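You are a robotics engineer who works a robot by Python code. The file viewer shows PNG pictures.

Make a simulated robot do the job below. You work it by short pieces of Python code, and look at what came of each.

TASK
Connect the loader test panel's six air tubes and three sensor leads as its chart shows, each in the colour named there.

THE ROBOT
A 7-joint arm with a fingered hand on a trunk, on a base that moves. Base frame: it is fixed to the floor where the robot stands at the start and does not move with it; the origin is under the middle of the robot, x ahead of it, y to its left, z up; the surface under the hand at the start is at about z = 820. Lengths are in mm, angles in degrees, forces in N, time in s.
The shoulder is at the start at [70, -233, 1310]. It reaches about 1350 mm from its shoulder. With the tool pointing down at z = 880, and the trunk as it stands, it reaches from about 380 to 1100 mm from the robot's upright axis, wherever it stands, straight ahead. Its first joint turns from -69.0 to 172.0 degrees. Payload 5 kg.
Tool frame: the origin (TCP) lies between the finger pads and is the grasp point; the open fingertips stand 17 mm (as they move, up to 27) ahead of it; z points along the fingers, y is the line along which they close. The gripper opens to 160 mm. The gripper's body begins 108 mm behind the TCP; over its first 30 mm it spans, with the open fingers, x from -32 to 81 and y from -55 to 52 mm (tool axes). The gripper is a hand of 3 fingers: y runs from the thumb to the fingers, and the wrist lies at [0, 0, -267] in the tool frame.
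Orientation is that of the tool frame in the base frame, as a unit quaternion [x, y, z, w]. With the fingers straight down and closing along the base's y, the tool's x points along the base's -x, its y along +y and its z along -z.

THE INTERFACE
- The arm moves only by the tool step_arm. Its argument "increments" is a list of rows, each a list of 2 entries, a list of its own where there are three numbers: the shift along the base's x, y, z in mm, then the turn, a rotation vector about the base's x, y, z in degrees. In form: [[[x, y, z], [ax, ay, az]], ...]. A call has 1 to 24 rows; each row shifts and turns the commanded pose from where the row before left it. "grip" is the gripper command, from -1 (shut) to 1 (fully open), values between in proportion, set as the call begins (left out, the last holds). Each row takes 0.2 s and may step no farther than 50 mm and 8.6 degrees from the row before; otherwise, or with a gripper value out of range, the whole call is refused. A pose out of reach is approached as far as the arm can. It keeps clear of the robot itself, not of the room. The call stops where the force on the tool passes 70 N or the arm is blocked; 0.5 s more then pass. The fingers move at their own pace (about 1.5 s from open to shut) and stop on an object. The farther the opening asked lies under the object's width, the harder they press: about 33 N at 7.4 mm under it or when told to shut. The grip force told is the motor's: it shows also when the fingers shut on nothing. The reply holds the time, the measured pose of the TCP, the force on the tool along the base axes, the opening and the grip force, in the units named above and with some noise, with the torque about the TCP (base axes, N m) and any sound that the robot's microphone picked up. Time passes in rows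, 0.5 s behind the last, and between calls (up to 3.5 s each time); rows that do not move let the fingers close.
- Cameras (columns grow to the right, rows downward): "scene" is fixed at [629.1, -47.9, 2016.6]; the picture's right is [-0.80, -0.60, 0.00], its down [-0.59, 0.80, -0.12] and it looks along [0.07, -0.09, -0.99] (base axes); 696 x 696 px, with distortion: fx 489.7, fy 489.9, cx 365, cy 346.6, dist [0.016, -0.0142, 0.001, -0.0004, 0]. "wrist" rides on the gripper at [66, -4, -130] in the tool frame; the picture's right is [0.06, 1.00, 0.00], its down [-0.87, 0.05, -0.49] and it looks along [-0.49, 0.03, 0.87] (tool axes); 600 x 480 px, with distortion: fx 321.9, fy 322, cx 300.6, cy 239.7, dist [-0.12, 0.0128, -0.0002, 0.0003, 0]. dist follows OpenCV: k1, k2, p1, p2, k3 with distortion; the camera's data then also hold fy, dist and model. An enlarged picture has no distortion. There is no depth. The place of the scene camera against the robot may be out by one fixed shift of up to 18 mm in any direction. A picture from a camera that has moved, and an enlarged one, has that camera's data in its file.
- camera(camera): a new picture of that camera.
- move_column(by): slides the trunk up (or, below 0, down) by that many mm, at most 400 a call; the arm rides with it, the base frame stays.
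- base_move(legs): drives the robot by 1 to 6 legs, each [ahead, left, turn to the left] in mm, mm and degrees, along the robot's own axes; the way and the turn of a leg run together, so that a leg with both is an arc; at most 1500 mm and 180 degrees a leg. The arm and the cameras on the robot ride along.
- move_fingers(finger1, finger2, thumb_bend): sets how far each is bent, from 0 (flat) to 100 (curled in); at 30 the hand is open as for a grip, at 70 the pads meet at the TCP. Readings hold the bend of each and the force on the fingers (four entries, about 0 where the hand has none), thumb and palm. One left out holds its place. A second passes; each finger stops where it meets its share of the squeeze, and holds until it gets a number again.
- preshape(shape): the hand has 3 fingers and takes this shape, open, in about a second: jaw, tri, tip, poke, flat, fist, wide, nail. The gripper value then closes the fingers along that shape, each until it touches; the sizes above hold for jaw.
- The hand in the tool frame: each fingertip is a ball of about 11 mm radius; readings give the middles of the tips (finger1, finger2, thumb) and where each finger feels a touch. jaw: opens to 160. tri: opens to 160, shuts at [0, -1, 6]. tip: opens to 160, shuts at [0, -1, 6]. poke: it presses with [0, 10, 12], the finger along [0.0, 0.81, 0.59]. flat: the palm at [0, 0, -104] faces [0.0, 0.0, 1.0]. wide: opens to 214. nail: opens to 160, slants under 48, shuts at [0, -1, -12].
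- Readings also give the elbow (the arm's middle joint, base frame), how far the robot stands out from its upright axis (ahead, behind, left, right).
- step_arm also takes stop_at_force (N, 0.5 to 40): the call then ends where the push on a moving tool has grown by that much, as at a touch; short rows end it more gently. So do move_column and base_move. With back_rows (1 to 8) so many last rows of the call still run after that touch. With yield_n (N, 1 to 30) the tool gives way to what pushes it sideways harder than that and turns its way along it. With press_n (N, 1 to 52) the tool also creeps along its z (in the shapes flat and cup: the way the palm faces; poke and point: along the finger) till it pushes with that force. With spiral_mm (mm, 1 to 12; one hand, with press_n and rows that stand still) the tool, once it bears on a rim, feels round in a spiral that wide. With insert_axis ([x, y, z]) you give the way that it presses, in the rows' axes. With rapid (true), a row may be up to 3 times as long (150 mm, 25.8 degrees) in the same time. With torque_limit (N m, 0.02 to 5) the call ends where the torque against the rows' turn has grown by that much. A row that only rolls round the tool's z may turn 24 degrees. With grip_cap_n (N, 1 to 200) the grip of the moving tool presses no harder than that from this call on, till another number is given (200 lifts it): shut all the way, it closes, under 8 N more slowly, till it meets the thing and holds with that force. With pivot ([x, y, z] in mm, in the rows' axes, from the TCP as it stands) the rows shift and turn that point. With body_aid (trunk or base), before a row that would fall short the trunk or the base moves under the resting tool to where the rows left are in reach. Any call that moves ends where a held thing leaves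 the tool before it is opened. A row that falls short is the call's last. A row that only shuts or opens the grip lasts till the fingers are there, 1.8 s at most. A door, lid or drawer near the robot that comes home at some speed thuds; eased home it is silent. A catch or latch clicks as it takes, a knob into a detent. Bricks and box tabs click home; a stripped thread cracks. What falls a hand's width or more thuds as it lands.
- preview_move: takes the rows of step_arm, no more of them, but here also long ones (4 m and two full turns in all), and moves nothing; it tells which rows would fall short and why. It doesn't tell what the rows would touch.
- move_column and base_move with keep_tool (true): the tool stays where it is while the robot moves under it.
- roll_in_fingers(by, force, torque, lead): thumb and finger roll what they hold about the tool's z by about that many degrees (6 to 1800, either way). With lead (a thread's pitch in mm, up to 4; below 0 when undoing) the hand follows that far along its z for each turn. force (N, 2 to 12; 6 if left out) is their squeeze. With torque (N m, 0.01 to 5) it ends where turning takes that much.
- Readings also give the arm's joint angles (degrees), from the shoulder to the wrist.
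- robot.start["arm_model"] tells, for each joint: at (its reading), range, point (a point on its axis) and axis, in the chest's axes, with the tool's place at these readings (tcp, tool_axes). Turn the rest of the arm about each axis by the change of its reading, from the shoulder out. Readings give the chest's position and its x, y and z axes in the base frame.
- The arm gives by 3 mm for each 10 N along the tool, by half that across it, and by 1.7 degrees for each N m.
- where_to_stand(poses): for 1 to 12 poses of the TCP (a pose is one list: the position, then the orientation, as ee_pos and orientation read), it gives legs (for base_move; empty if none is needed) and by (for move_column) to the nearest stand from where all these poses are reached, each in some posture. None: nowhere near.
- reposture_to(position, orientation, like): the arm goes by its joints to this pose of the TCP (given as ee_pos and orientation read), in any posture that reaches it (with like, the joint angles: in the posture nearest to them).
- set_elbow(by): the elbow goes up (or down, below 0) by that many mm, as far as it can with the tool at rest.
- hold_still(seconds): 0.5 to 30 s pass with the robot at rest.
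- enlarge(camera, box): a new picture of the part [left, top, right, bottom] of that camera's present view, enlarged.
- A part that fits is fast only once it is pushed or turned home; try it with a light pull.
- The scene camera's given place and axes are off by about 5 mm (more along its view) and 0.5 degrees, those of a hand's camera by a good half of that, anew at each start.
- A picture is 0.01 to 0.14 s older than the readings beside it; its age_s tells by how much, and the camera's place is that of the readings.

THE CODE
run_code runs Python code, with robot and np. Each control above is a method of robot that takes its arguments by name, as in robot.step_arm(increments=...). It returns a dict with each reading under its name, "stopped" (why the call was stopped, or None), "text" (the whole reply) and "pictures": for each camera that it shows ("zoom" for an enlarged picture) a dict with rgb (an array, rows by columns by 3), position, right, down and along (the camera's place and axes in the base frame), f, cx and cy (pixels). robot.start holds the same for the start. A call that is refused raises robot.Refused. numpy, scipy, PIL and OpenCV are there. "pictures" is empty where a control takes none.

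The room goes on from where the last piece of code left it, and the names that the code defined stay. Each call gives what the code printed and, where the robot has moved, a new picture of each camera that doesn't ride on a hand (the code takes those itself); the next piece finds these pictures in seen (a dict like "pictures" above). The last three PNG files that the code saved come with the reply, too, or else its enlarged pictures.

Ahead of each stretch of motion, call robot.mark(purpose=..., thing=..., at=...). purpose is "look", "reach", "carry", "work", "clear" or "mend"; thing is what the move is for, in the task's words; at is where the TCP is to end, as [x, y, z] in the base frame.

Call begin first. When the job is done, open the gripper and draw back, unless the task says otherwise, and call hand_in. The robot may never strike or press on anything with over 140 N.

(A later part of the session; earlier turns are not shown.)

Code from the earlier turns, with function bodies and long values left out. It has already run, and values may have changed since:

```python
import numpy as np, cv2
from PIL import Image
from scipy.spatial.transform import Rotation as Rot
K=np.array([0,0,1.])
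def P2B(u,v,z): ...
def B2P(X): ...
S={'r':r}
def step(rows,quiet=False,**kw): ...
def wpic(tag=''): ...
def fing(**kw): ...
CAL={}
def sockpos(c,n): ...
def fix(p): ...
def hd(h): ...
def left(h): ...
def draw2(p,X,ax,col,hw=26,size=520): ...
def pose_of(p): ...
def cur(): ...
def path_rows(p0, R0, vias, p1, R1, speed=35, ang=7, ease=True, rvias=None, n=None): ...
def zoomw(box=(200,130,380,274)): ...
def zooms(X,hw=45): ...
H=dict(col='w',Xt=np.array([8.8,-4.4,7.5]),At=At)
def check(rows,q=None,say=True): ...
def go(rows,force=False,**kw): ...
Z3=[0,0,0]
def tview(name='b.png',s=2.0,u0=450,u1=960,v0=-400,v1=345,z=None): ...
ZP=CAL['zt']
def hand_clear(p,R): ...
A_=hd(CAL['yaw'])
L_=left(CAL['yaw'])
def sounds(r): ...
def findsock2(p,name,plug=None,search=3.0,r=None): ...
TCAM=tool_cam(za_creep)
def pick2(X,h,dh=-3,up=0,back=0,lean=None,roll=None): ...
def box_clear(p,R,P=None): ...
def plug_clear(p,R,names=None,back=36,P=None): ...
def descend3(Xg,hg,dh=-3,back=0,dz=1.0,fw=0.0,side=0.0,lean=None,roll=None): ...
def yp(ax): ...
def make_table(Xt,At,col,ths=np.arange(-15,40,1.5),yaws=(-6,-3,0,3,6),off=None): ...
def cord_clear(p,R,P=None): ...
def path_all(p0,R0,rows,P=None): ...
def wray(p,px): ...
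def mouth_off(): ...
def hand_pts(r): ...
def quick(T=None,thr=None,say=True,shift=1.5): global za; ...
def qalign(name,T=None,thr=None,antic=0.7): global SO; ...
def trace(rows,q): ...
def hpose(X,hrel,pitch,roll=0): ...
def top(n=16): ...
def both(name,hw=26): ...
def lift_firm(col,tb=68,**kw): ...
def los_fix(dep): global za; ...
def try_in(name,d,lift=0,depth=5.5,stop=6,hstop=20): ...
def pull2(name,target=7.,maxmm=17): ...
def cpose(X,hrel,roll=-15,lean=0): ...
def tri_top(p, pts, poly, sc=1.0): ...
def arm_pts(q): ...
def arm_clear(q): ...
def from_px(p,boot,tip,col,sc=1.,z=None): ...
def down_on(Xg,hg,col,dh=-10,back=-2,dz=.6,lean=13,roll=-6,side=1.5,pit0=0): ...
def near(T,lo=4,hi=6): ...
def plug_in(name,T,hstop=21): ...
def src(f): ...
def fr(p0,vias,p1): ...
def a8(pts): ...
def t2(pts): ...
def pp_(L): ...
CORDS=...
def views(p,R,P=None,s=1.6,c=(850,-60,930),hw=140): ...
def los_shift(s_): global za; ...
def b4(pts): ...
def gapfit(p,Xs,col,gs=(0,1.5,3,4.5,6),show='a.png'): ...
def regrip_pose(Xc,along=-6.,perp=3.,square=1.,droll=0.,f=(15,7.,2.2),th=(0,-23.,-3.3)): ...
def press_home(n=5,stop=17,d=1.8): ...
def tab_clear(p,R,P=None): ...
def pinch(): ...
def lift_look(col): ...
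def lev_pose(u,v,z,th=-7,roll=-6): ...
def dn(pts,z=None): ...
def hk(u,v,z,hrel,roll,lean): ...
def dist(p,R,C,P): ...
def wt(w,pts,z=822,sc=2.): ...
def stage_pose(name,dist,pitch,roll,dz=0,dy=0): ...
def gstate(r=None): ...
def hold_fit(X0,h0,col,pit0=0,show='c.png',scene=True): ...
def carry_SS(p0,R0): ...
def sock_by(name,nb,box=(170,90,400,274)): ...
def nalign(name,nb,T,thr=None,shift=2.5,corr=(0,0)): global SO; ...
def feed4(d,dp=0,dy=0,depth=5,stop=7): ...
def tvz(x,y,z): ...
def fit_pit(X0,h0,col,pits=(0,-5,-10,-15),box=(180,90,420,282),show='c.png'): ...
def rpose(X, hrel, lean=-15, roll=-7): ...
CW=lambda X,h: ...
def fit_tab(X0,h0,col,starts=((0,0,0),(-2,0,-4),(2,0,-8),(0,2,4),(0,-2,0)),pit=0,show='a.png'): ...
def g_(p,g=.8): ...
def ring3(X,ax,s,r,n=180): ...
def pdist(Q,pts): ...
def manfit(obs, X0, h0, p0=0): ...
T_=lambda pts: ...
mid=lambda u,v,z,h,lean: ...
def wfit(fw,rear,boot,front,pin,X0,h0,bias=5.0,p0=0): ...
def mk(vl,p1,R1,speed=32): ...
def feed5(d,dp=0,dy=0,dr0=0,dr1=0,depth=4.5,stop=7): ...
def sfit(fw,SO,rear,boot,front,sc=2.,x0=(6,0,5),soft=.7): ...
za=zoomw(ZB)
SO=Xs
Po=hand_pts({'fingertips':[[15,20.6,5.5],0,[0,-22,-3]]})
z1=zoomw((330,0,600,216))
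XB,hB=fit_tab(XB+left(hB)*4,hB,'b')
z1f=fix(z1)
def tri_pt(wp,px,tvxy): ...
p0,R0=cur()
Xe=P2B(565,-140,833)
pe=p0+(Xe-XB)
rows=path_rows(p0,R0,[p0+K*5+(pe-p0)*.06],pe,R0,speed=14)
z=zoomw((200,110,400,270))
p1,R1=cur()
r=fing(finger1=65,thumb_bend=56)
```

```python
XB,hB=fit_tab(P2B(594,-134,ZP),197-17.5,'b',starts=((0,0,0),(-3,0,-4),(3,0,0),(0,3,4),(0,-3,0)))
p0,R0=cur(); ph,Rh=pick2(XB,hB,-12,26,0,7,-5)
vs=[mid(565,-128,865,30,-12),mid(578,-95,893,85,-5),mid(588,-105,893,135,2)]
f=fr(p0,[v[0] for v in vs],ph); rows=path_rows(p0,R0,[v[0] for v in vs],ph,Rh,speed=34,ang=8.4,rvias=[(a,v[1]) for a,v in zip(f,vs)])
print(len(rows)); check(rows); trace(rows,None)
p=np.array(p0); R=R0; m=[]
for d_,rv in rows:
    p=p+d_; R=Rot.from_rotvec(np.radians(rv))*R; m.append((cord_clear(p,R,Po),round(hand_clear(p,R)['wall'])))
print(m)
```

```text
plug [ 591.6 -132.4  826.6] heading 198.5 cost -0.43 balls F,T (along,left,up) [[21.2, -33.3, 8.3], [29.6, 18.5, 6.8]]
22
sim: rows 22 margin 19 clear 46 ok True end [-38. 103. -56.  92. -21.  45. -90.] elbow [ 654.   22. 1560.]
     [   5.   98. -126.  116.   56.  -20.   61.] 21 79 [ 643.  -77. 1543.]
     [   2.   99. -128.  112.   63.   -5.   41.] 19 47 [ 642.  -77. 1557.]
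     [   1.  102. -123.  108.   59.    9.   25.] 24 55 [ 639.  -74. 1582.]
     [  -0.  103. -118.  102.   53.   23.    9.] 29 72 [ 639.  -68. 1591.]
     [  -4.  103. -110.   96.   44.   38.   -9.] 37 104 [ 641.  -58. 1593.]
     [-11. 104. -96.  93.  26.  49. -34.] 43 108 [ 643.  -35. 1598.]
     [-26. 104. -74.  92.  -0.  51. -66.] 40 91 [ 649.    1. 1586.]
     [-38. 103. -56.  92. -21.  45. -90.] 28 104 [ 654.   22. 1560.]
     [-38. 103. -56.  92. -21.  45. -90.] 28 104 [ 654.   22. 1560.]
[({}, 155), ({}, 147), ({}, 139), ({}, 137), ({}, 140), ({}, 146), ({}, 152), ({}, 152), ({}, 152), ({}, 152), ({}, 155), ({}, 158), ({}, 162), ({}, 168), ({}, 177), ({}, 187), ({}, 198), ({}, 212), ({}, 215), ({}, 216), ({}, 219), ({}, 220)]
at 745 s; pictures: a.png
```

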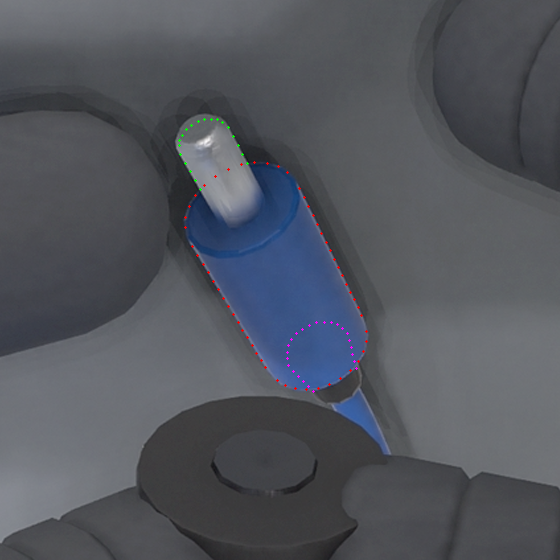

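```python
vs=[mid(563,-122,865,28,-12),mid(578,-88,893,85,-5),mid(588,-102,893,135,2)]
f=fr(p0,[v[0] for v in vs],ph); rows=path_rows(p0,R0,[v[0] for v in vs],ph,Rh,speed=34,ang=8.4,rvias=[(a,v[1]) for a,v in zip(f,vs)])
robot.mark(purpose='reach',thing='free plug of the blue air tube from 1A',at=(ph-K*26).tolist())
r=go(rows); r=fing(finger1=65,thumb_bend=61)
XB,hB=fit_tab(XB,hB,'b',show='b.png')
r=descend3(XB+left(hB)*2.5,hB,dh=-12,back=-1.0,dz=.3,lean=7,roll=-5)
XB,hB=fit_tab(XB,hB,'b')
```

```text
sim: rows 22 margin 20 clear 54 ok True end [-38. 103. -56.  92. -21.  45. -90.] elbow [ 654.   22. 1560.]
t 749.4 P [ 593.71 -127.47  863.2 ] F(uvz) [-0.5   0.58 -0.5 ] M [-0.01, -0.03, -0.02] open 38.5 gf 0.1 J [-38.2, 102.8, -56.6, 92.3, -19.1, 44.7, -89.0] stop: None
t 751.0 bend [65.0, 100.0, 62.0] tips [[14.9, 20.9, 7.4], [-15.9, -25.9, -52.9], [0.5, -21.5, -3.0]] ff [0.0, 0.0, 0.1, 0.1, 0.0, 0.1] gf 0.0 F(uvz) [-0.23 -0.28 -0.5 ] stop None
plug [ 591.5 -135.1  826.6] heading 198.8 cost -0.54 balls F,T (along,left,up) [[-0.1, 20.7, 31.7], [-14.3, -22.9, 29.1]]
sim: rows 3 margin 26 clear 105 ok True end [-40. 100. -53.  90. -23.  43. -91.] elbow [ 656.    9. 1536.]
t 752.1 P [ 591.85 -129.21  838.4 ] F(uvz) [0.77 0.87 0.6 ] M [0.06, -0.02, 0.02] open 29.4 gf 0.6 J [-39.8, 99.9, -52.8, 90.2, -23.2, 43.3, -91.3] stop: None
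vs plan along,left,z [ 0.4 -0.8 -0.6] ff [0.0, 0.1, 0.1, 0.0, 0.9, 0.1] [None, None, array([604., -91., 819.])]
plug [ 593.9 -134.5  826.6] heading 198.5 cost -0.52 balls F,T (along,left,up) [[5.2, 22.5, 6.4], [-7.5, -19.5, 5.2]]
at 752 s; pictures: scene, b.png, a.png
```

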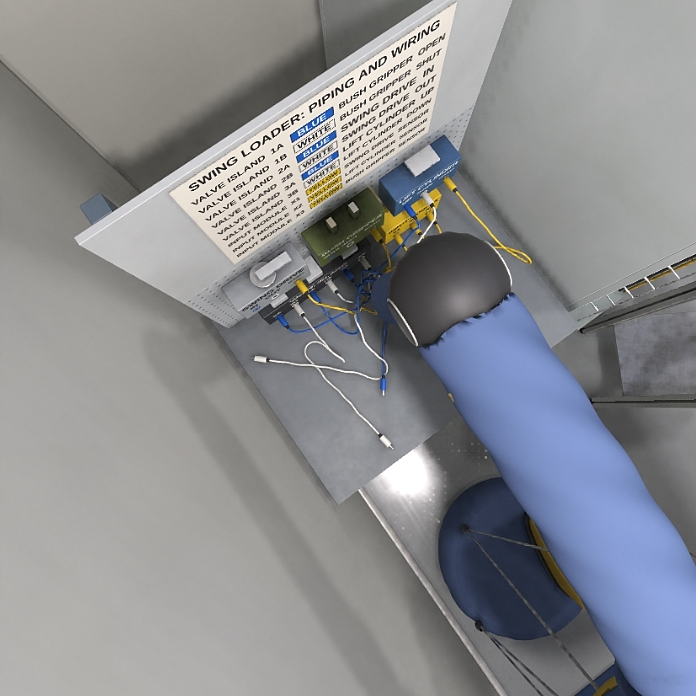

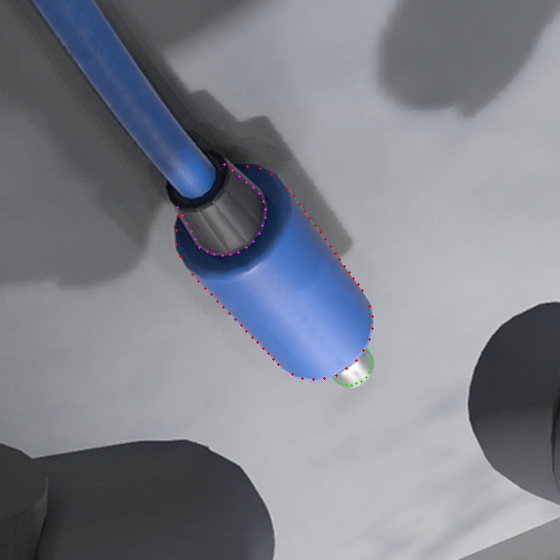

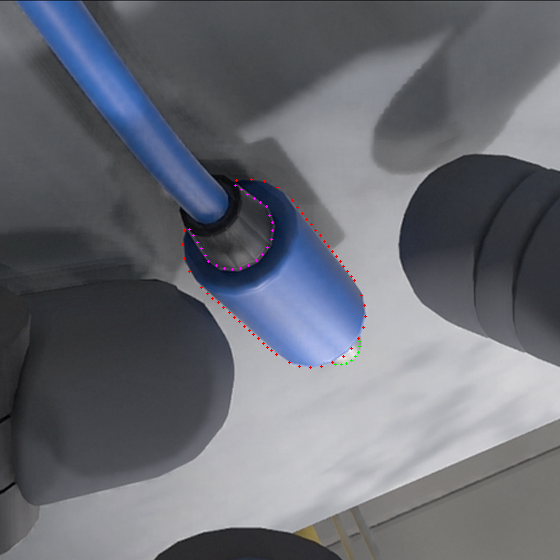

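```python
r=fing(finger1=75)
XB,hB=fit_tab(XB-left(hB)*4,hB,'b',show='b.png'); t,R=cur(); H.update(col='b',Xt=R.inv().apply(XB-t),At=R.inv().apply(hd(hB))); gstate(); print(H['Xt'],H['At'])
if min(r['finger forces'][0],r['finger forces'][4])>11:
    robot.mark(purpose='carry',thing='blue air tube plug to BUSH GRIPPER OPEN',at=(sockpos(CAL,'OPEN')-A_*30).tolist())
    r=step([[(K*4).tolist(),Z3],[(K*5).tolist(),Z3]]); print(r['finger forces'],r['fingertips'],r['touch'])
    zw=zoomw((250,150,350,250)); fw=fix(zw); Image.fromarray(g_(zw)).save('a.png')
```

```text
t 753.4 bend [74.0, 100.0, 61.0] tips [[15.5, 3.5, -0.3], [-15.9, -25.9, -52.9], [0.5, -21.1, -4.4]] ff [14.7, 0.0, 0.0, 0.0, 14.4, 0.0] gf 14.6 F(uvz) [-0.66 -1.57  5.6 ] stop None
plug [ 597.3 -129.   826.6] heading 201.4 cost -0.29 balls F,T (along,left,up) [[-3.3, 12.3, 5.2], [-7.0, -16.6, 5.6]]
  N 14.7 14.4 tips [15.5  3.5 -0.3] [  0.5 -21.1  -4.4] dist 29.1 touch [14.1, -3.1, 6.8] [7.6, -15.7, 4.1] apart 14.4 | ahead 5.1 off 5.8
[ 9.   -7.31  5.2 ] [-0.61  0.41  0.68]
t 754.3 P [ 592.2  -130.67  847.6 ] F(uvz) [ 0.37 -0.51 -0.9 ] M [-0.04, 0.01, 0.01] open 13.6 gf 9.4 J [-39.4, 101.0, -54.0, 91.2, -21.9, 43.4, -90.5] stop: None
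[9.4, 0.1, 0.0, 0.1, 10.4, 0.0] [[15.2, -0.1, -0.9], [-15.9, -25.9, -52.9], [0.2, -22.8, -4.1]] [[10.6, -6.0, 6.1], None, [6.9, -17.9, 3.7]]
at 754 s; pictures: scene, b.png, a.png
```

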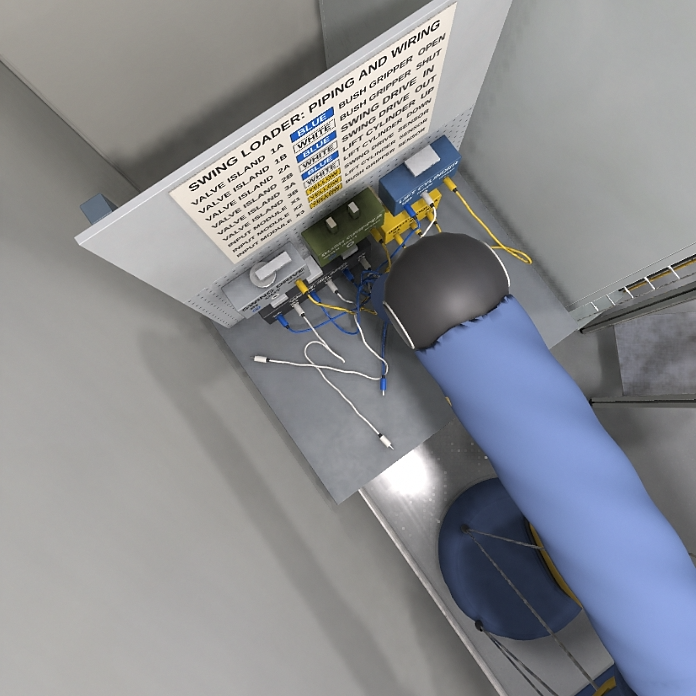

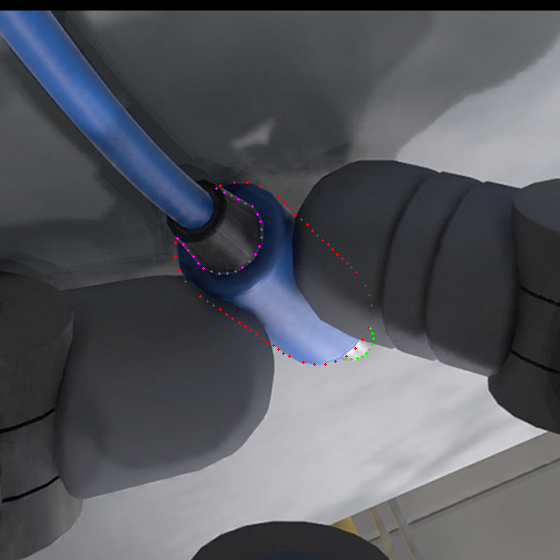

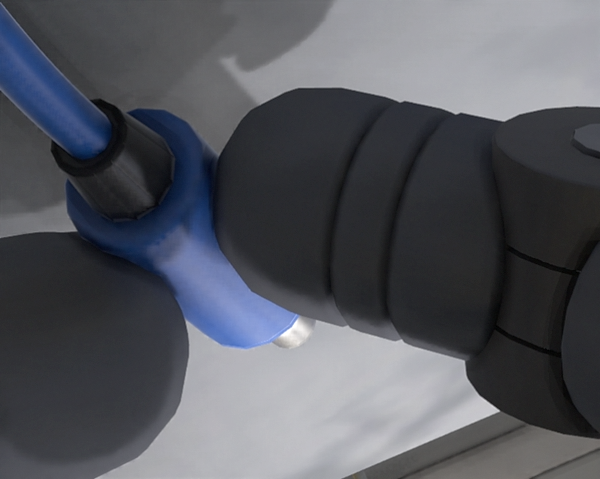

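```python
r=fing(finger1=77); print(r['touch'])
zw=zoomw((240,150,340,250)); fw=fix(zw); Image.fromarray(g_(zw,.7)).save('a.png')
```

```text
t 755.2 bend [74.0, 100.0, 62.0] tips [[14.7, 2.6, -1.7], [-15.9, -25.9, -52.9], [-0.5, -20.8, -2.9]] ff [12.7, 0.1, 0.0, 0.1, 13.2, 0.1] gf 12.9 F(uvz) [ 0.52  1.   -0.6 ] stop None
[[9.2, -3.4, 8.4], None, [7.2, -16.2, 7.8]]
at 755 s; pictures: scene, a.png
```

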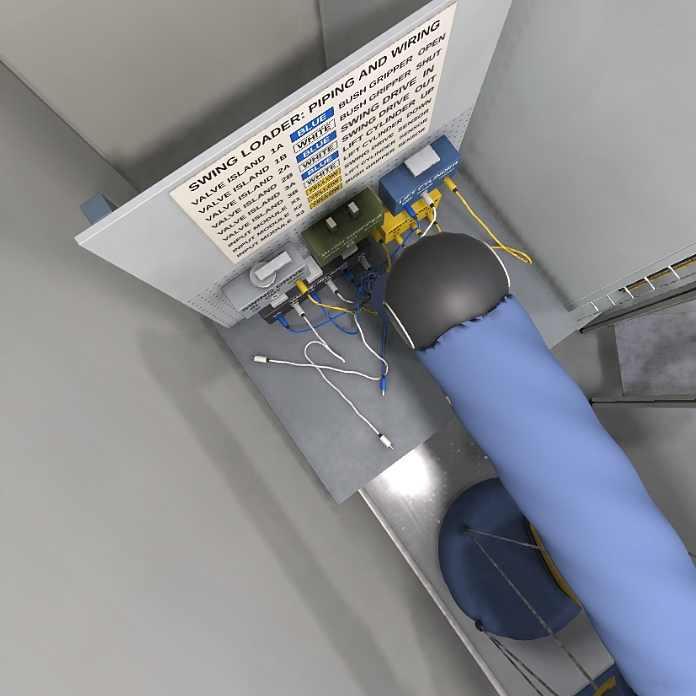

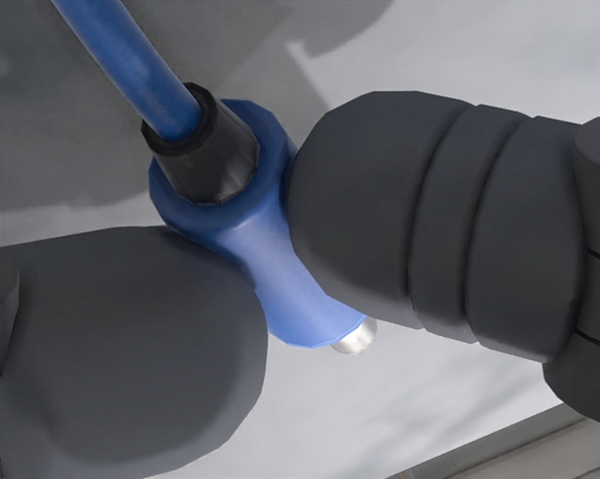

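```python
X,h_,p_=wfit(fw,[(149,175),(152,200),(165,222),(225,98),(250,100),(275,115)],(179,119),[(270,333),(288,344),(312,348),(335,343),(355,329),(365,318)],[(338,352),(355,354),(370,344),(377,327)],XB+K*9,hB,bias=0)
def touch_depth():
    tt=S['r']['touch']; m=(np.array(tt[0])+tt[2])/2+np.array([-0.7,1.2,2.0]); ry=H['Xt']-TCAM['position']; ry/=np.linalg.norm(ry); At=H['At']
    pr=lambda v:v-At*(v@At); s=pr(m-H['Xt'])@pr(ry)/(pr(ry)@pr(ry)); print('depth shift by touch',round(s,1)); return ry*s
dv=touch_depth(); H['Xt']=H['Xt']+dv*.5; gstate(); print(H['Xt'])
TB=make_table(H['Xt'],H['At'],'b',ths=np.arange(-15,40,1.5),off=4); Pc=hand_pts(S['r'])
CORDS['B1']=T_([(497,150,873),(505,290,850),(565,365,845),(625,290,900),(690,200,955),(745,183,965),(782,215,945)])
CORDS['B3']=T_([(730,175,940),(765,135,965),(810,165,950),(848,225,900)])
CORDS['X3']=T_([(1207,150,873),(1190,220,868),(1100,265,880),(980,225,925),(880,225,948),(830,300,940),(735,358,926),(690,330,915),(655,275,905)])
for roll in (10,20,30,40,48):
  for d in (7,-12):
    p1,R1=stage_pose('OPEN',d,-6,roll,dy=2); print(roll,d,'box',box_clear(p1,R1,Pc),plug_clear(p1,R1,P=Pc),cord_clear(p1,R1,Pc))
p0,R0=cur(); p1,R1=stage_pose('OPEN',8,0,35,dy=3)
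rows=mk([(605,-108,880,177,0,0),(645,-62,928,131,0,0),(705,-20,974,86,0,6),(770,12,1010,42,0,20),(832,24,1027,12,0,32)],p1,R1)
print(len(rows)); check(rows); trace(rows,None); path_all(p0,R0,rows,Pc)
```

```text
plug [ 589.5 -128.1  829.8] heading rel 196.0 pitch 5.4 rms 0.09
[ 6.21 -8.57 12.81] [-0.71  0.37  0.6 ]
  N 12.7 13.2 tips [14.7  2.6 -1.7] [ -0.5 -20.8  -2.9] dist 27.9 touch [9.2, -3.4, 8.4] [7.2, -16.2, 7.8] apart 13.0 | ahead 9.9 off 11.4
depth shift by touch -2.7
  N 12.7 13.2 tips [14.7  2.6 -1.7] [ -0.5 -20.8  -2.9] dist 27.9 touch [9.2, -3.4, 8.4] [7.2, -16.2, 7.8] apart 13.0 | ahead 8.8 off 10.7
[ 6.73 -8.54 11.55]
10 7 box (23.4, 'f2m') {} {}
10 -12 box (5.0, 'f1d') {} {}
20 7 box (21.5, 'f2m') {} {}
20 -12 box (4.4, 'f1d') {'GS': (24.9, 'thm')} {'GS': (22, 'thm')}
30 7 box (18.5, 'f2m') {} {'GS': (21, 'thm')}
30 -12 box (3.9, 'f1d') {} {'GS': (14, 'thm')}
40 7 box (15.6, 'f2m') {} {'GS': (21, 'thm')}
40 -12 box (0.4, 'f2m') {} {'GS': (11, 'thm')}
48 7 box (13.8, 'f2m') {} {'GS': (22, 'thm')}
48 -12 box (0.0, 'f2m') {} {'GS': (13, 'thm')}
25
sim: rows 25 margin 16 clear 49 ok True end [  54.  122. -131.  102.   39.   -4.   99.] elbow [ 543. -271. 1639.]
     [-37. 103. -59.  92. -16.  44. -84.] 29 104 [ 654.   19. 1564.]
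     [-21. 107. -79.  94.   5.  49. -53.] 40 87 [ 645.    1. 1615.]
     [ -4. 107. -99.  93.  26.  51. -22.] 40 82 [ 636.  -48. 1629.]
     [  12.  109. -115.   93.   40.   46.    7.] 32 95 [ 623.  -95. 1641.]
     [  23.  112. -122.   95.   44.   38.   30.] 25 106 [ 605. -137. 1663.]
     [  33.  116. -127.   97.   46.   30.   51.] 20 92 [ 584. -181. 1672.]
     [  39.  120. -128.  101.   43.   20.   70.] 19 98 [ 562. -219. 1680.]
     [  48.  122. -130.  103.   42.    7.   87.] 17 62 [ 542. -258. 1668.]
     [  54.  122. -131.  102.   39.   -4.   99.] 16 49 [ 543. -271. 1639.]
     [  54.  122. -131.  102.   39.   -4.   99.] 16 49 [ 543. -271. 1639.]
0 [ 594. -126.  860.] box (99, None) wall 219 tab 21 {} {}
1 [ 599. -117.  881.] box (99, None) wall 223 tab 42 {} {}
2 [ 605. -108.  898.] box (99, None) wall 229 tab 60 {} {}
3 [ 610. -100.  908.] box (99, None) wall 229 tab 69 {} {}
4 [617. -91. 917.] box (99, None) wall 220 tab 78 {} {}
5 [625. -82. 926.] box (99, None) wall 212 tab 87 {} {}
6 [633. -73. 934.] box (99, None) wall 206 tab 95 {} {}
7 [641. -64. 942.] box (99, None) wall 202 tab 103 {} {}
8 [651. -56. 951.] box (99, None) wall 202 tab 111 {} {}
9 [662. -47. 959.] box (99, None) wall 204 tab 119 {} {}
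10 [673. -39. 968.] box (99, None) wall 205 tab 127 {} {}
11 [685. -31. 977.] box (99, None) wall 208 tab 135 {} {}
12 [697. -23. 985.] box (99, None) wall 214 tab 143 {} {}
13 [709. -17. 992.] box (99, None) wall 220 tab 149 {} {}
14 [721. -12. 999.] box (99, None) wall 223 tab 155 {} {}
15 [ 733.   -6. 1006.] box (99, None) wall 224 tab 160 {} {}
16 [ 746.   -1. 1013.] box (99, None) wall 228 tab 166 {} {}
17 [ 758.    4. 1019.] box (99, None) wall 234 tab 171 {} {}
18 [ 771.    9. 1025.] box (99, None) wall 243 tab 175 {} {}
19 [ 786.   13. 1030.] box (99, None) wall 243 tab 179 {} {}
20 [ 802.   15. 1035.] box (93.3, 'f2m') wall 243 tab 183 {} {}
21 [ 818.   16. 1039.] box (78.5, 'f2m') wall 246 tab 186 {} {}
22 [ 834.   17. 1041.] box (64.0, 'f2m') wall 252 tab 186 {} {}
23 [ 866.   18. 1038.] box (35.0, 'f2m') wall 260 tab 183 {} {'GS': (23, 'thm')}
24 [ 878.   18. 1035.] box (23.1, 'f2m') wall 263 tab 179 {} {'GS': (18, 'thm')}
at 755 s; pictures: none, as the robot has not moved
```

```python
H['Xt']=np.array([7.4,-8.5,9.8]); TB=make_table(H['Xt'],H['At'],'b',ths=np.arange(-15,40,1.5),off=4)
p1,R1=stage_pose('OPEN',8,0,33,dy=3)
rows=mk([(605,-108,880,177,0,0),(645,-62,928,131,0,0),(705,-20,974,86,0,6),(770,12,1008,42,0,20),(832,24,1025,12,0,30)],p1,R1); print(len(rows))
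r=go(rows[:21]); print(r['finger forces'],r['touch'],sounds(r))
t,R,X,ax=quick(TB,(-10,35),shift=2.5); gstate(); print(B2P(X)); zs=fix(zooms(X,14))
w=wpic(); Image.fromarray(np.hstack([draw2(fix(za),X,ax,'b',hw=26,size=480),draw2(zs,X,ax,'b',hw=34,size=480),g_(w)])).save('a.png'); tview('b.png')
```

```text
25
sim: rows 21 margin 18 clear 81 ok True end [  44.  121. -129.  103.   42.   11.   81.] elbow [ 552. -239. 1674.]
t 760.6 P [ 802.4    14.77 1034.2 ] F(uvz) [-0.12  0.38 -0.2 ] M [0.03, 0.02, 0.0] open 12.3 gf 13.9 J [44.5, 121.4, -129.5, 102.9, 42.6, 10.6, 80.4] stop: None
[13.1, 0.0, 0.1, 0.1, 14.8, 0.0] [[8.3, -2.0, 7.9], None, [6.6, -16.6, 10.1]] []
quick: Xt [ 7.25 -8.98  9.3 ] th [12. -3.] cost -0.39 yaw,pitch [17.7  8. ]
  N 13.1 14.8 tips [15.4  2.  -2.2] [  0.3 -21.5  -2.3] dist 27.9 touch [8.3, -2.0, 7.9] [6.6, -16.6, 10.1] apart 14.9 | ahead 5.7 off 10.1
[ 798.47   18.66 1018.79]
at 764 s; pictures: scene, a.png, b.png
```

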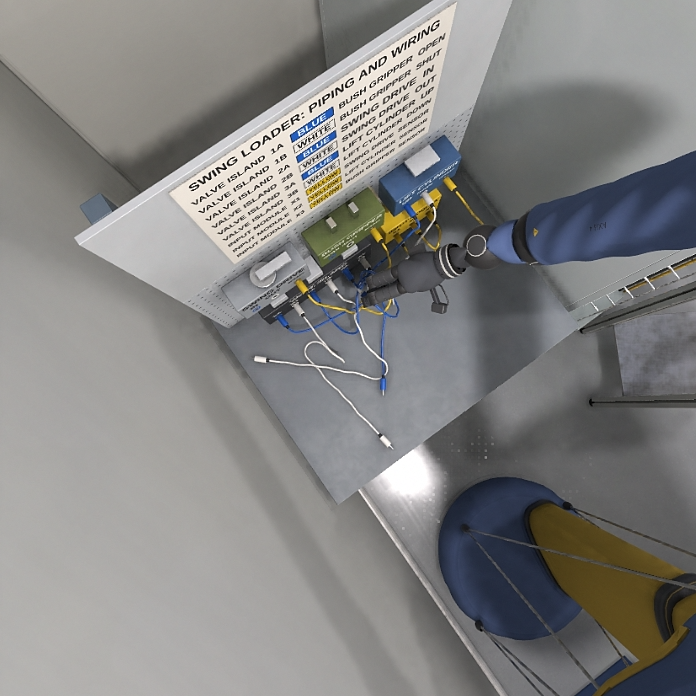

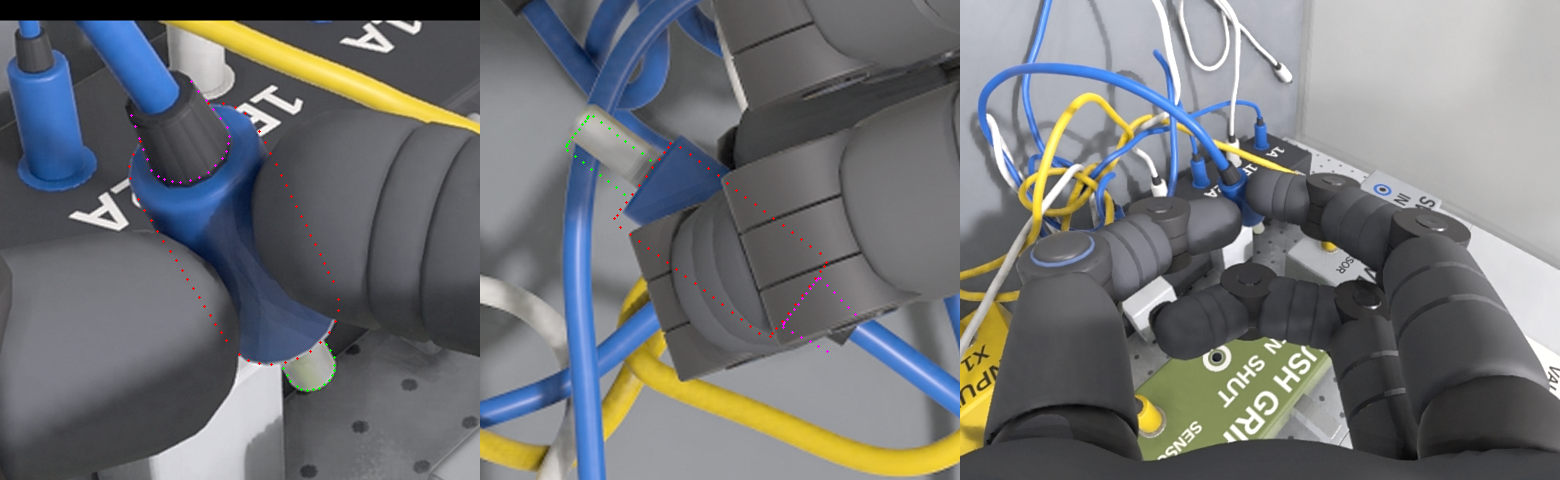

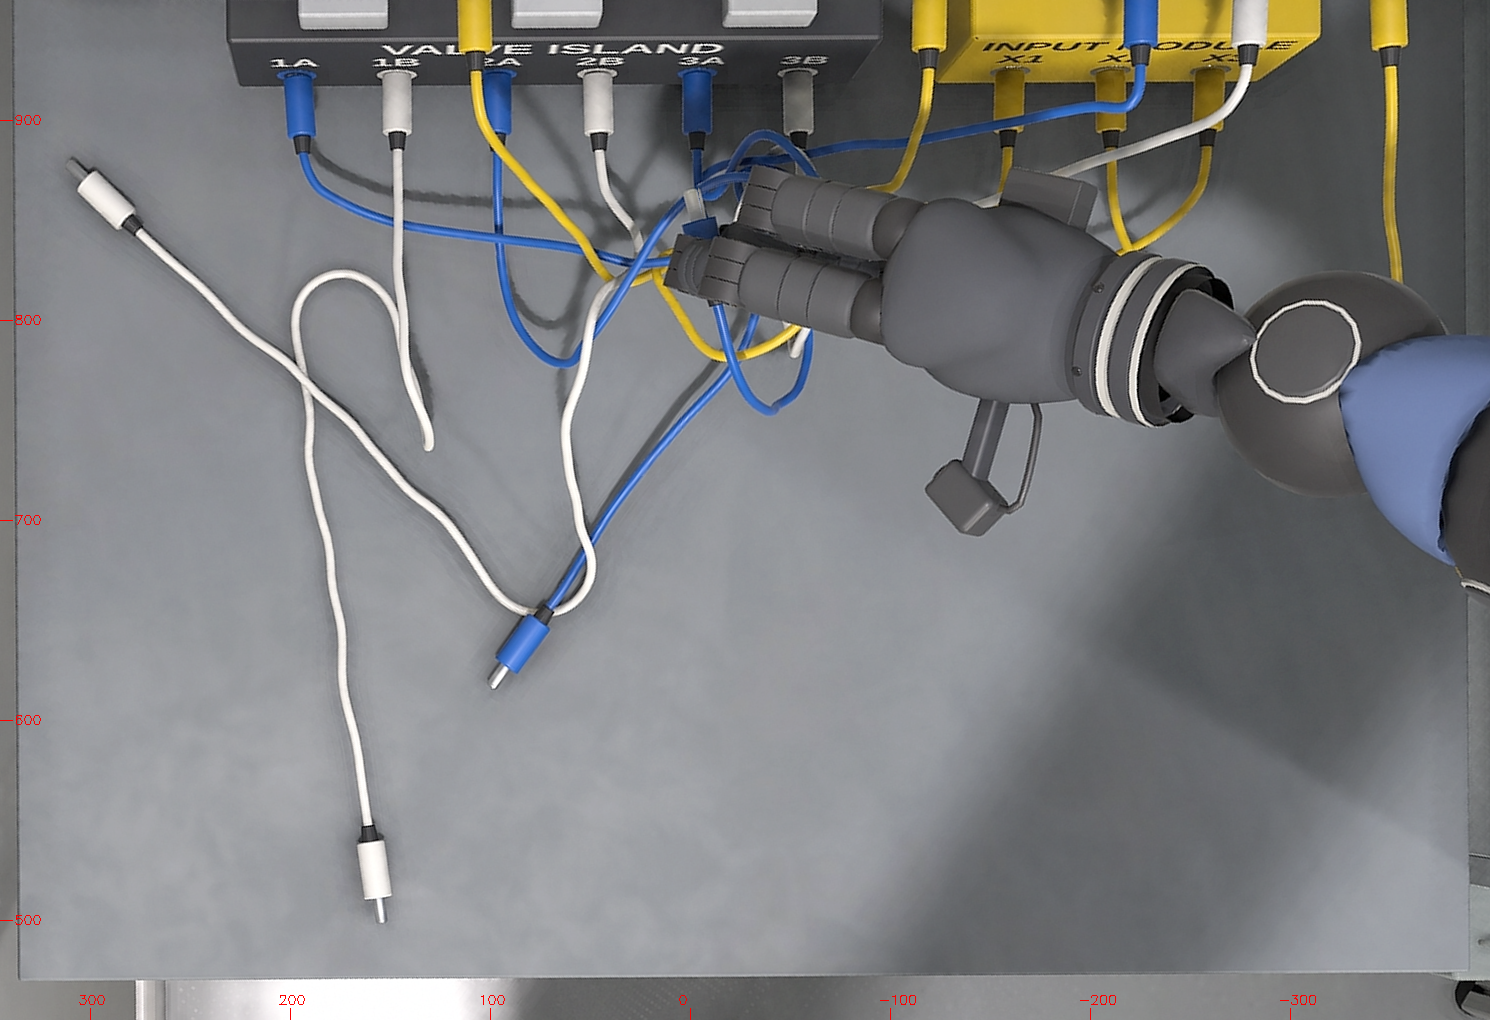

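```python
for pit in (4,7):
 for roll in (0,10,18,26):
  o=[]
  for d in (7,-5,-12):
    p1,R1=stage_pose('OPEN',d,pit,roll,dy=2); o.append(box_clear(p1,R1,Pc))
  print(pit,roll,o,cord_clear(p1,R1,Pc))
p0,R0=cur(); p1,R1=stage_pose('OPEN',7,4,16,dy=2); va,Ra=hpose(P2B(842,26,1022),6,7,20); f=fr(p0,[va],p1)
rows=path_rows(p0,R0,[va],p1,R1,speed=24,ang=6,rvias=[(f[0],Ra)]); check(rows); path_all(p0,R0,rows,Pc)
```

```text
4 0 [(18.0, 'f2m'), (10.0, 'f2d'), (3.0, 'f2d')] {}
4 10 [(18.0, 'f2m'), (9.4, 'f2d'), (2.4, 'f2d')] {'GS': (22, 'thm')}
4 18 [(16.8, 'f2m'), (8.9, 'f2d'), (1.9, 'f2d')] {'GS': (12, 'thm')}
4 26 [(15.0, 'f2m'), (5.8, 'f2m'), (1.3, 'f2d')] {'GS': (5, 'thm')}
7 0 [(20.7, 'f2m'), (12.2, 'f2m'), (5.5, 'f2d')] {}
7 10 [(20.7, 'f2m'), (11.7, 'f2d'), (4.7, 'f2d')] {'GS': (20, 'thm')}
7 18 [(19.7, 'f2m'), (10.3, 'f2m'), (4.0, 'f2d')] {'GS': (10, 'thm')}
7 26 [(17.8, 'f2m'), (7.6, 'f2m'), (3.2, 'f2d')] {'GS': (4, 'thm')}
sim: rows 5 margin 19 clear 78 ok True end [  38.  122. -114.  103.   22.   -3.   94.] elbow [ 556. -216. 1699.]
0 [ 813.   19. 1034.] box (82.9, 'f2m') wall 251 tab 183 {} {}
1 [ 831.   22. 1036.] box (66.6, 'f2m') wall 261 tab 186 {} {}
2 [ 850.   24. 1036.] box (48.8, 'f2m') wall 271 tab 188 {} {}
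3 [ 873.   25. 1035.] box (25.9, 'f2m') wall 279 tab 189 {} {'GS': (20, 'thm')}
4 [ 882.   25. 1034.] box (17.2, 'f2m') wall 282 tab 189 {} {'GS': (19, 'thm')}
at 768 s; pictures: none, as the robot has not moved
```

```python
t,R,X,ax=quick(TB,near(TB,6,12),shift=2.5); r=robot.hold_still(seconds=.5) if 0 else S['r']
p0,R0=cur(); p1,R1=stage_pose('OPEN',7,4,16,dy=2); va,Ra=hpose(P2B(842,26,1022),6,7,20); f=fr(p0,[va],p1)
rows=path_rows(p0,R0,[va],p1,R1,speed=24,ang=6,rvias=[(f[0],Ra)]); r=go(rows); print(r['finger forces'],sounds(r))
d=qalign('OPEN',TB); gstate(); zs=both('OPEN'); t,R=cur(); print(box_clear(t,R,Pc))
Xs,c,im=findsock2(za,'OPEN',(H['X'],H['ax'],'b'),3.75); print(B2P(Xs-SO),c)
```

```text
quick: Xt [ 7.45 -9.13  8.87] th [23.27 -6.  ] cost -0.36 yaw,pitch [ 7.7 14.3]
sim: rows 5 margin 19 clear 80 ok True end [  35.  120. -113.   96.   23.   14.   95.] elbow [ 566. -199. 1696.]
t 770.0 P [ 884.18   28.08 1034.2 ] F(uvz) [-0.73 -0.02 -0.5 ] M [0.04, -0.05, 0.01] open 12.4 gf 14.7 J [35.8, 120.5, -112.9, 96.5, 22.5, 13.7, 95.1] stop: None
[13.7, 0.0, 0.1, 0.0, 16.1, 0.0] []
quick: Xt [ 7.33 -9.04  8.82] th [23. -6.] cost -0.33 yaw,pitch [2.2 3.6]
socket by text 0.78 off [-0.    0.41 -0.45] socket-tip [ 6.57 -2.18 -0.04]
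  N 13.7 16.1 tips [15.4  2.  -2.2] [  0.3 -21.5  -2.3] dist 27.9 touch [8.2, -3.8, 7.5] [5.8, -15.7, 8.6] apart 12.2 | ahead 3.4 off 10.6
(7.4, 'f2m')
[ 0.    0.1  -0.12] 1.372886590240201
at 771 s; pictures: scene, a.png
```

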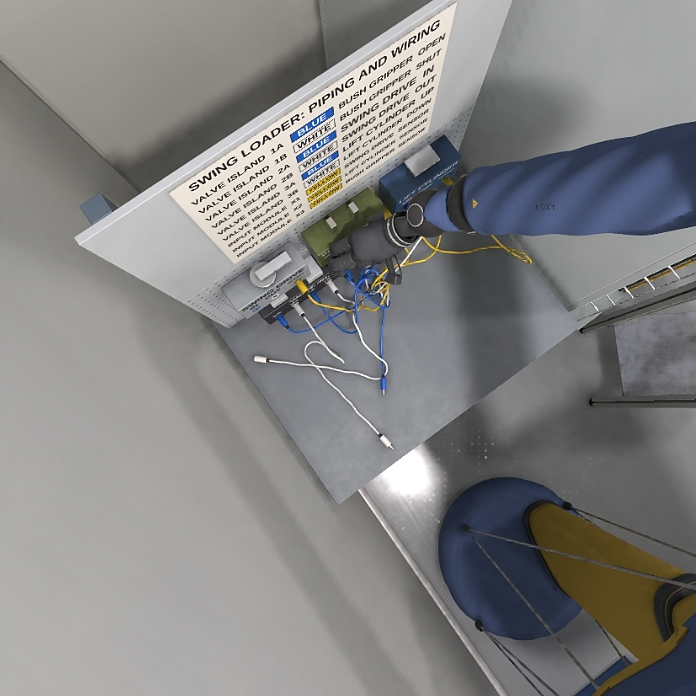

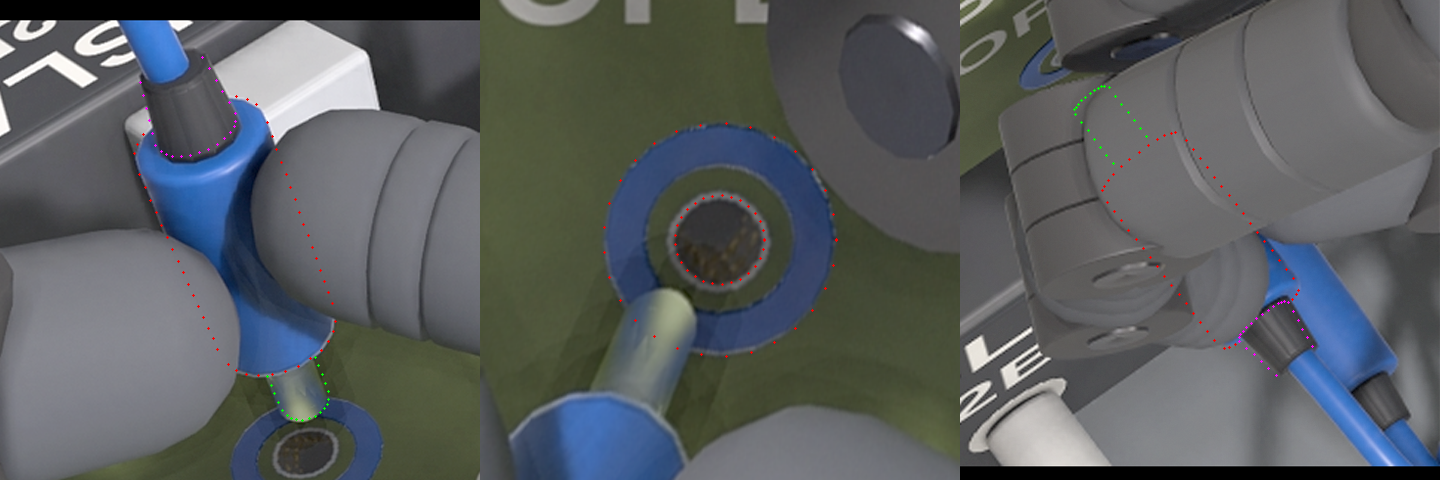

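```python
d=qalign('OPEN',TB); d=d+K*0.5; t,R=pose_of(za); X,ax=H['X'],H['ax']; tip=X+ax*26; yw,pt=yp(ax); opts=[]
for dp in (0,2,4,6):
  for dr in (0,-6,-12):
    Q=Rot.from_rotvec(np.radians(-L_*dp+A_*dr-K*yw*.5)); pn=tip+d+A_*4.5+Q.apply(t-tip); c=box_clear(pn,Q*R,Pc); opts.append((dp,dr,c,yp(Q.apply(ax)).round(1)))
for o in opts: print(o)
good=[o for o in opts if o[2][0]>=1.0 and o[3][1]<=9.5]
if good:
    dp,dr=min(good,key=lambda o:o[0]*2-o[1]*.5)[:2]; print('take',dp,dr)
    robot.mark(purpose='work',thing='push blue air tube into BUSH GRIPPER OPEN',at=(t+A_*19).tolist())
    dep,F,r=feed5(d,dp=dp,dy=-yw*.5,dr0=dr,dr1=0,depth=5.5,stop=7)
    t,R,X,ax=quick(TB,near(TB,10,10),shift=2.5); gstate(); Xs,c,im=findsock2(za,'OPEN',(X,ax,'b'),3.75); SO=Xs; mouth_off(); S['al']=(za,X,ax,SO,'OPEN'); zs=both('OPEN'); print(box_clear(t,R,Pc),r['finger forces'])
```

```text
quick: Xt [ 7.42 -8.95  8.83] th [23.57 -6.  ] cost -0.32 yaw,pitch [1.8 4.1]
socket by text 0.78 off [-0.    0.34  0.25] socket-tip [ 6.49 -2.27  0.64]
(0, 0, (0.0, 'f2d'), array([0.9, 4.1]))
(0, -6, (0.0, 'f2d'), array([1.3, 3.9]))
(0, -12, (0.0, 'f2d'), array([1.7, 3.7]))
(2, 0, (0.8, 'f2d'), array([0.9, 6.1]))
(2, -6, (0.8, 'f2d'), array([1.4, 5.9]))
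(2, -12, (0.8, 'f2d'), array([1.9, 5.7]))
(4, 0, (2.1, 'f2d'), array([0.9, 8.1]))
(4, -6, (2.2, 'f2d'), array([1.5, 7.9]))
(4, -12, (2.3, 'f2d'), array([2.1, 7.7]))
(6, 0, (3.4, 'f2d'), array([ 0.9, 10.1]))
(6, -6, (3.6, 'f2d'), array([1.6, 9.9]))
(6, -12, (3.7, 'f2d'), array([2.4, 9.7]))
take 4 0
t 774.8 P [ 894.42   23.86 1033.1 ] F(uvz) [-5.36  1.04  0.1 ] M [0.02, 0.03, 0.01] open 12.2 gf 15.9 J [36.6, 120.2, -113.9, 97.1, 23.5, 9.2, 93.5] stop: None
   fed [ 9.2 -2.7 -1.5] pin depth by hand 2.7 F 5.4 []
quick: Xt [ 7.8  -9.58  9.  ] th [24.02 -3.  ] cost -0.39 yaw,pitch [2.8 9.9]
  N 15.0 16.1 tips [15.3  2.  -1.9] [  0.3 -21.5  -2.3] dist 27.9 touch [8.6, -3.5, 8.4] [6.1, -15.9, 8.8] apart 12.7 | ahead 2.6 off 10.8
   axis at face (left,up) [-0.19 -0.38] depth 2.1
(3.9, 'f2d') [15.0, 0.1, 0.1, 0.0, 16.1, 0.1]
at 775 s; pictures: scene, a.png
```

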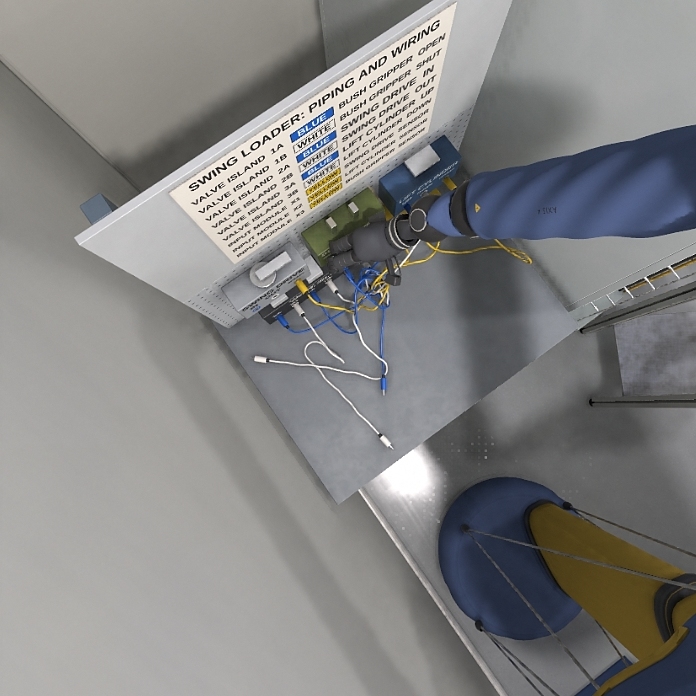

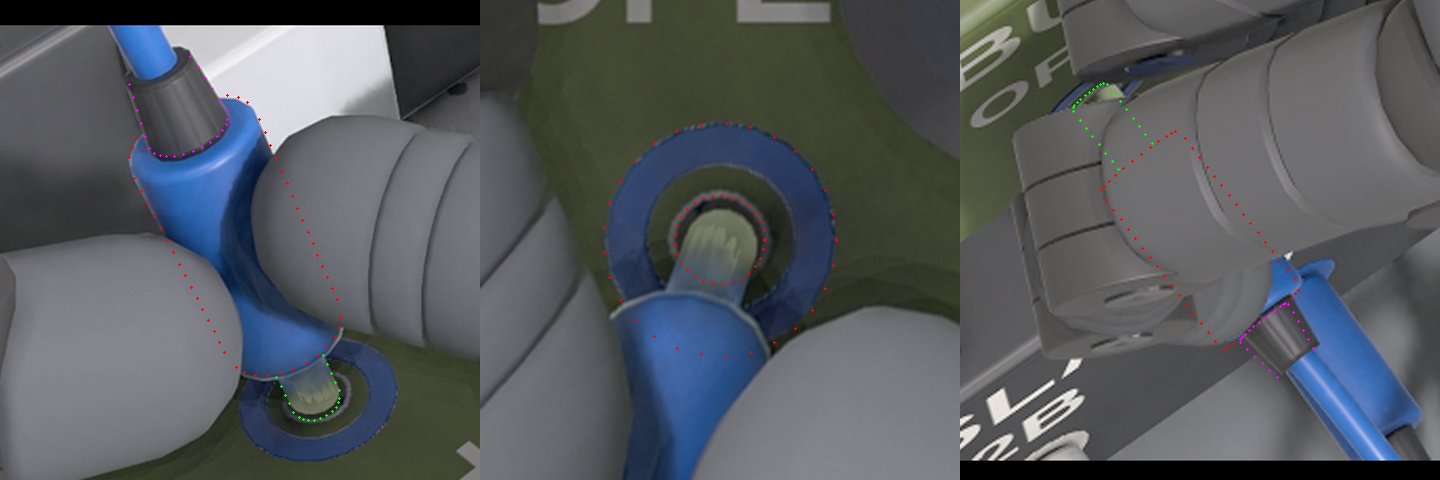

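```python
t0,R0=cur(); tt=S['r']['touch']; pv=R0.apply((np.array(tt[0])+tt[2])/2); pin0=t0+pv
rows=[[(A_*0.7+K*0.85+L_*.1).tolist(),(-L_*3.0).tolist()]]*4
r=step(rows,stop_at_force=6,pivot=pv.tolist()); t,R=cur(); print(B2P(t+R.apply(R0.inv().apply(pv))-pin0).round(1),sounds(r),r['finger forces'])
t,R,X,ax=quick(TB,near(TB,24,6),shift=2.5); gstate(); Xs,c,im=findsock2(za,'OPEN',(X,ax,'b'),3.75); SO=Xs; mouth_off(); S['al']=(za,X,ax,SO,'OPEN'); zs=both('OPEN'); print(box_clear(t,R,Pc))
```

```text
t 775.9 P [ 894.26   23.71 1036.4 ] F(uvz) [-7.52  0.25 -1.8 ] M [0.04, 0.08, -0.01] open 11.8 gf 15.4 J [38.8, 120.2, -118.2, 101.2, 30.4, -3.0, 83.9] stop: None
[ 1.4 -0.1  3.1] [] [14.7, 0.0, 0.0, 0.0, 15.9, 0.0]
quick: Xt [  8.95 -10.79  10.43] th [11.01 -6.  ] cost -0.27 yaw,pitch [7.8 9.3]
  N 14.7 15.9 tips [14.9  0.9 -3.8] [  0.3 -21.5  -2.3] dist 26.8 touch [10.4, -4.3, 5.8] [6.4, -17.3, 9.2] apart 14.0 | ahead 4.7 off 12.7
   axis at face (left,up) [ 0.53 -0.14] depth 3.0
(11.0, 'f2d')
at 776 s; pictures: scene, a.png
```

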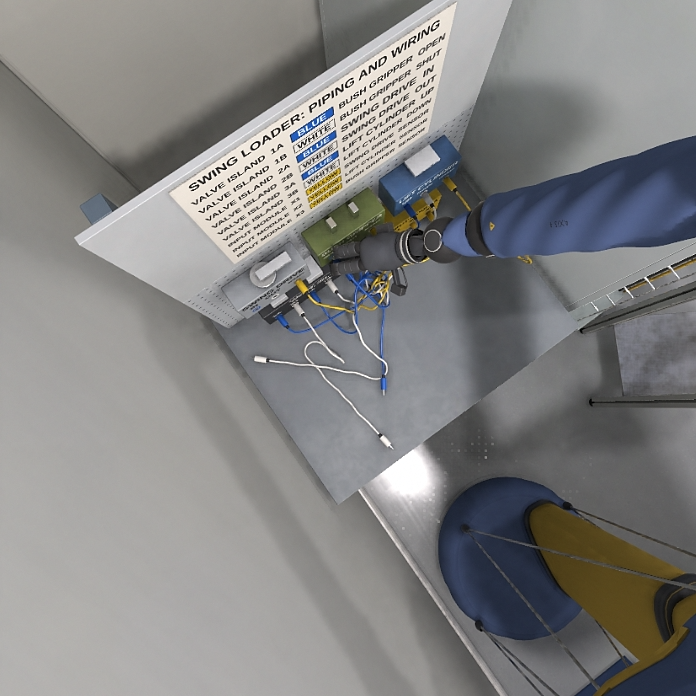

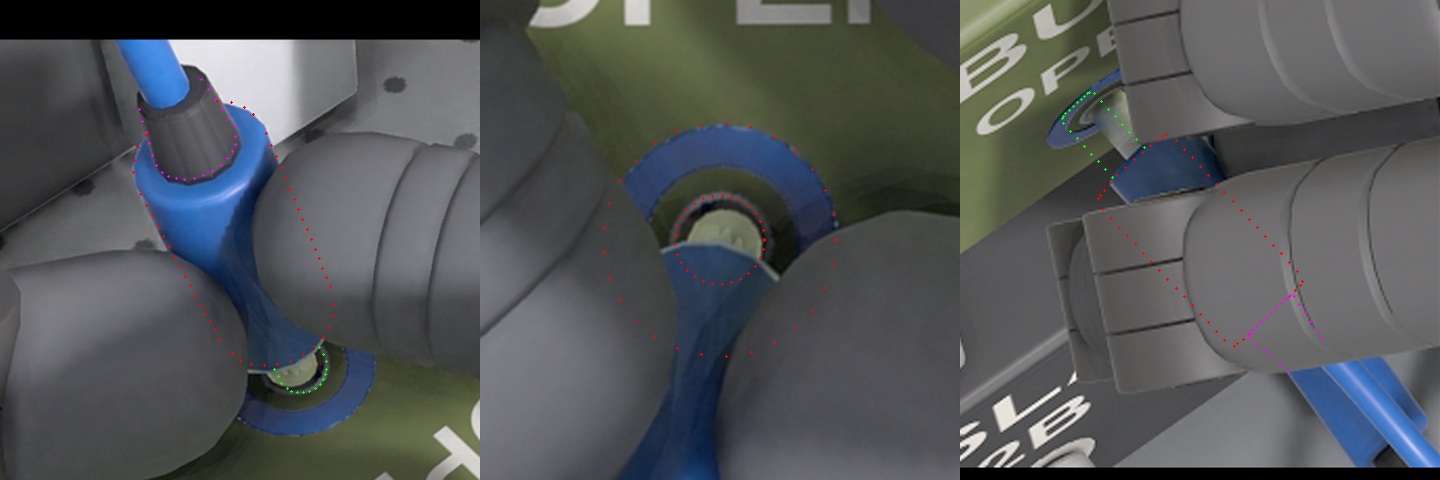

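```python
t0,R0=cur(); pv=SO+A_*1.5-t0; rv=L_*8.0-K*6.0
Q=Rot.from_rotvec(np.radians(rv)); pn=t0+pv-Q.apply(pv); print(yp(Q.apply(H['ax'])),box_clear(pn,Q*R0,Pc),box_clear(pn+A_*4,Q*R0,Pc))
rows=[[Z3,(rv/3).tolist()]]*3+[[(A_*1.2).tolist(),Z3]]*2
r=step(rows,stop_at_force=7,pivot=pv.tolist()); t,R=cur(); print(B2P(t+R.apply(R0.inv().apply(pv))-t0-pv).round(1),sounds(r),r['finger forces'])
zw=zoomw((225,140,345,260)); fw=fix(zw); Image.fromarray(g_(zw,.7)).resize((1200,958),Image.BICUBIC).save('b.png')
t,R,X,ax=quick(TB,near(TB,12,12),shift=2.5); gstate(); Xs,c,im=findsock2(za,'OPEN',(X,ax,'b'),3.75); SO=Xs; mouth_off(); S['al']=(za,X,ax,SO,'OPEN'); zs=both('OPEN'); print(box_clear(t,R,Pc))
```

```text
[1.82 1.33] (8.4, 'f2d') (4.4, 'f2d')
t 777.2 P [ 897.39   25.43 1038.5 ] F(uvz) [-3.88 -1.01 -0.6 ] M [-0.02, 0.1, 0.01] open 11.8 gf 14.9 J [37.1, 121.4, -112.9, 101.3, 21.4, -0.6, 93.9] stop: None
[ 3.6 -0.2 -0.1] [] [13.2, 0.1, 0.0, 0.0, 16.6, 0.0]
quick: Xt [  8.98 -11.2   10.44] th [11.59 -6.  ] cost -0.23 yaw,pitch [1.2 2. ]
  N 13.2 16.6 tips [14.5 -0.1 -3.3] [  0.1 -21.8  -1.5] dist 26.1 touch [9.2, -5.3, 6.3] [6.2, -17.3, 8.2] apart 12.5 | ahead 4.0 off 12.3
   axis at face (left,up) [ 1.03 -0.99] depth 6.6
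(5.1, 'f2d')
at 777 s; pictures: scene, b.png, a.png
```

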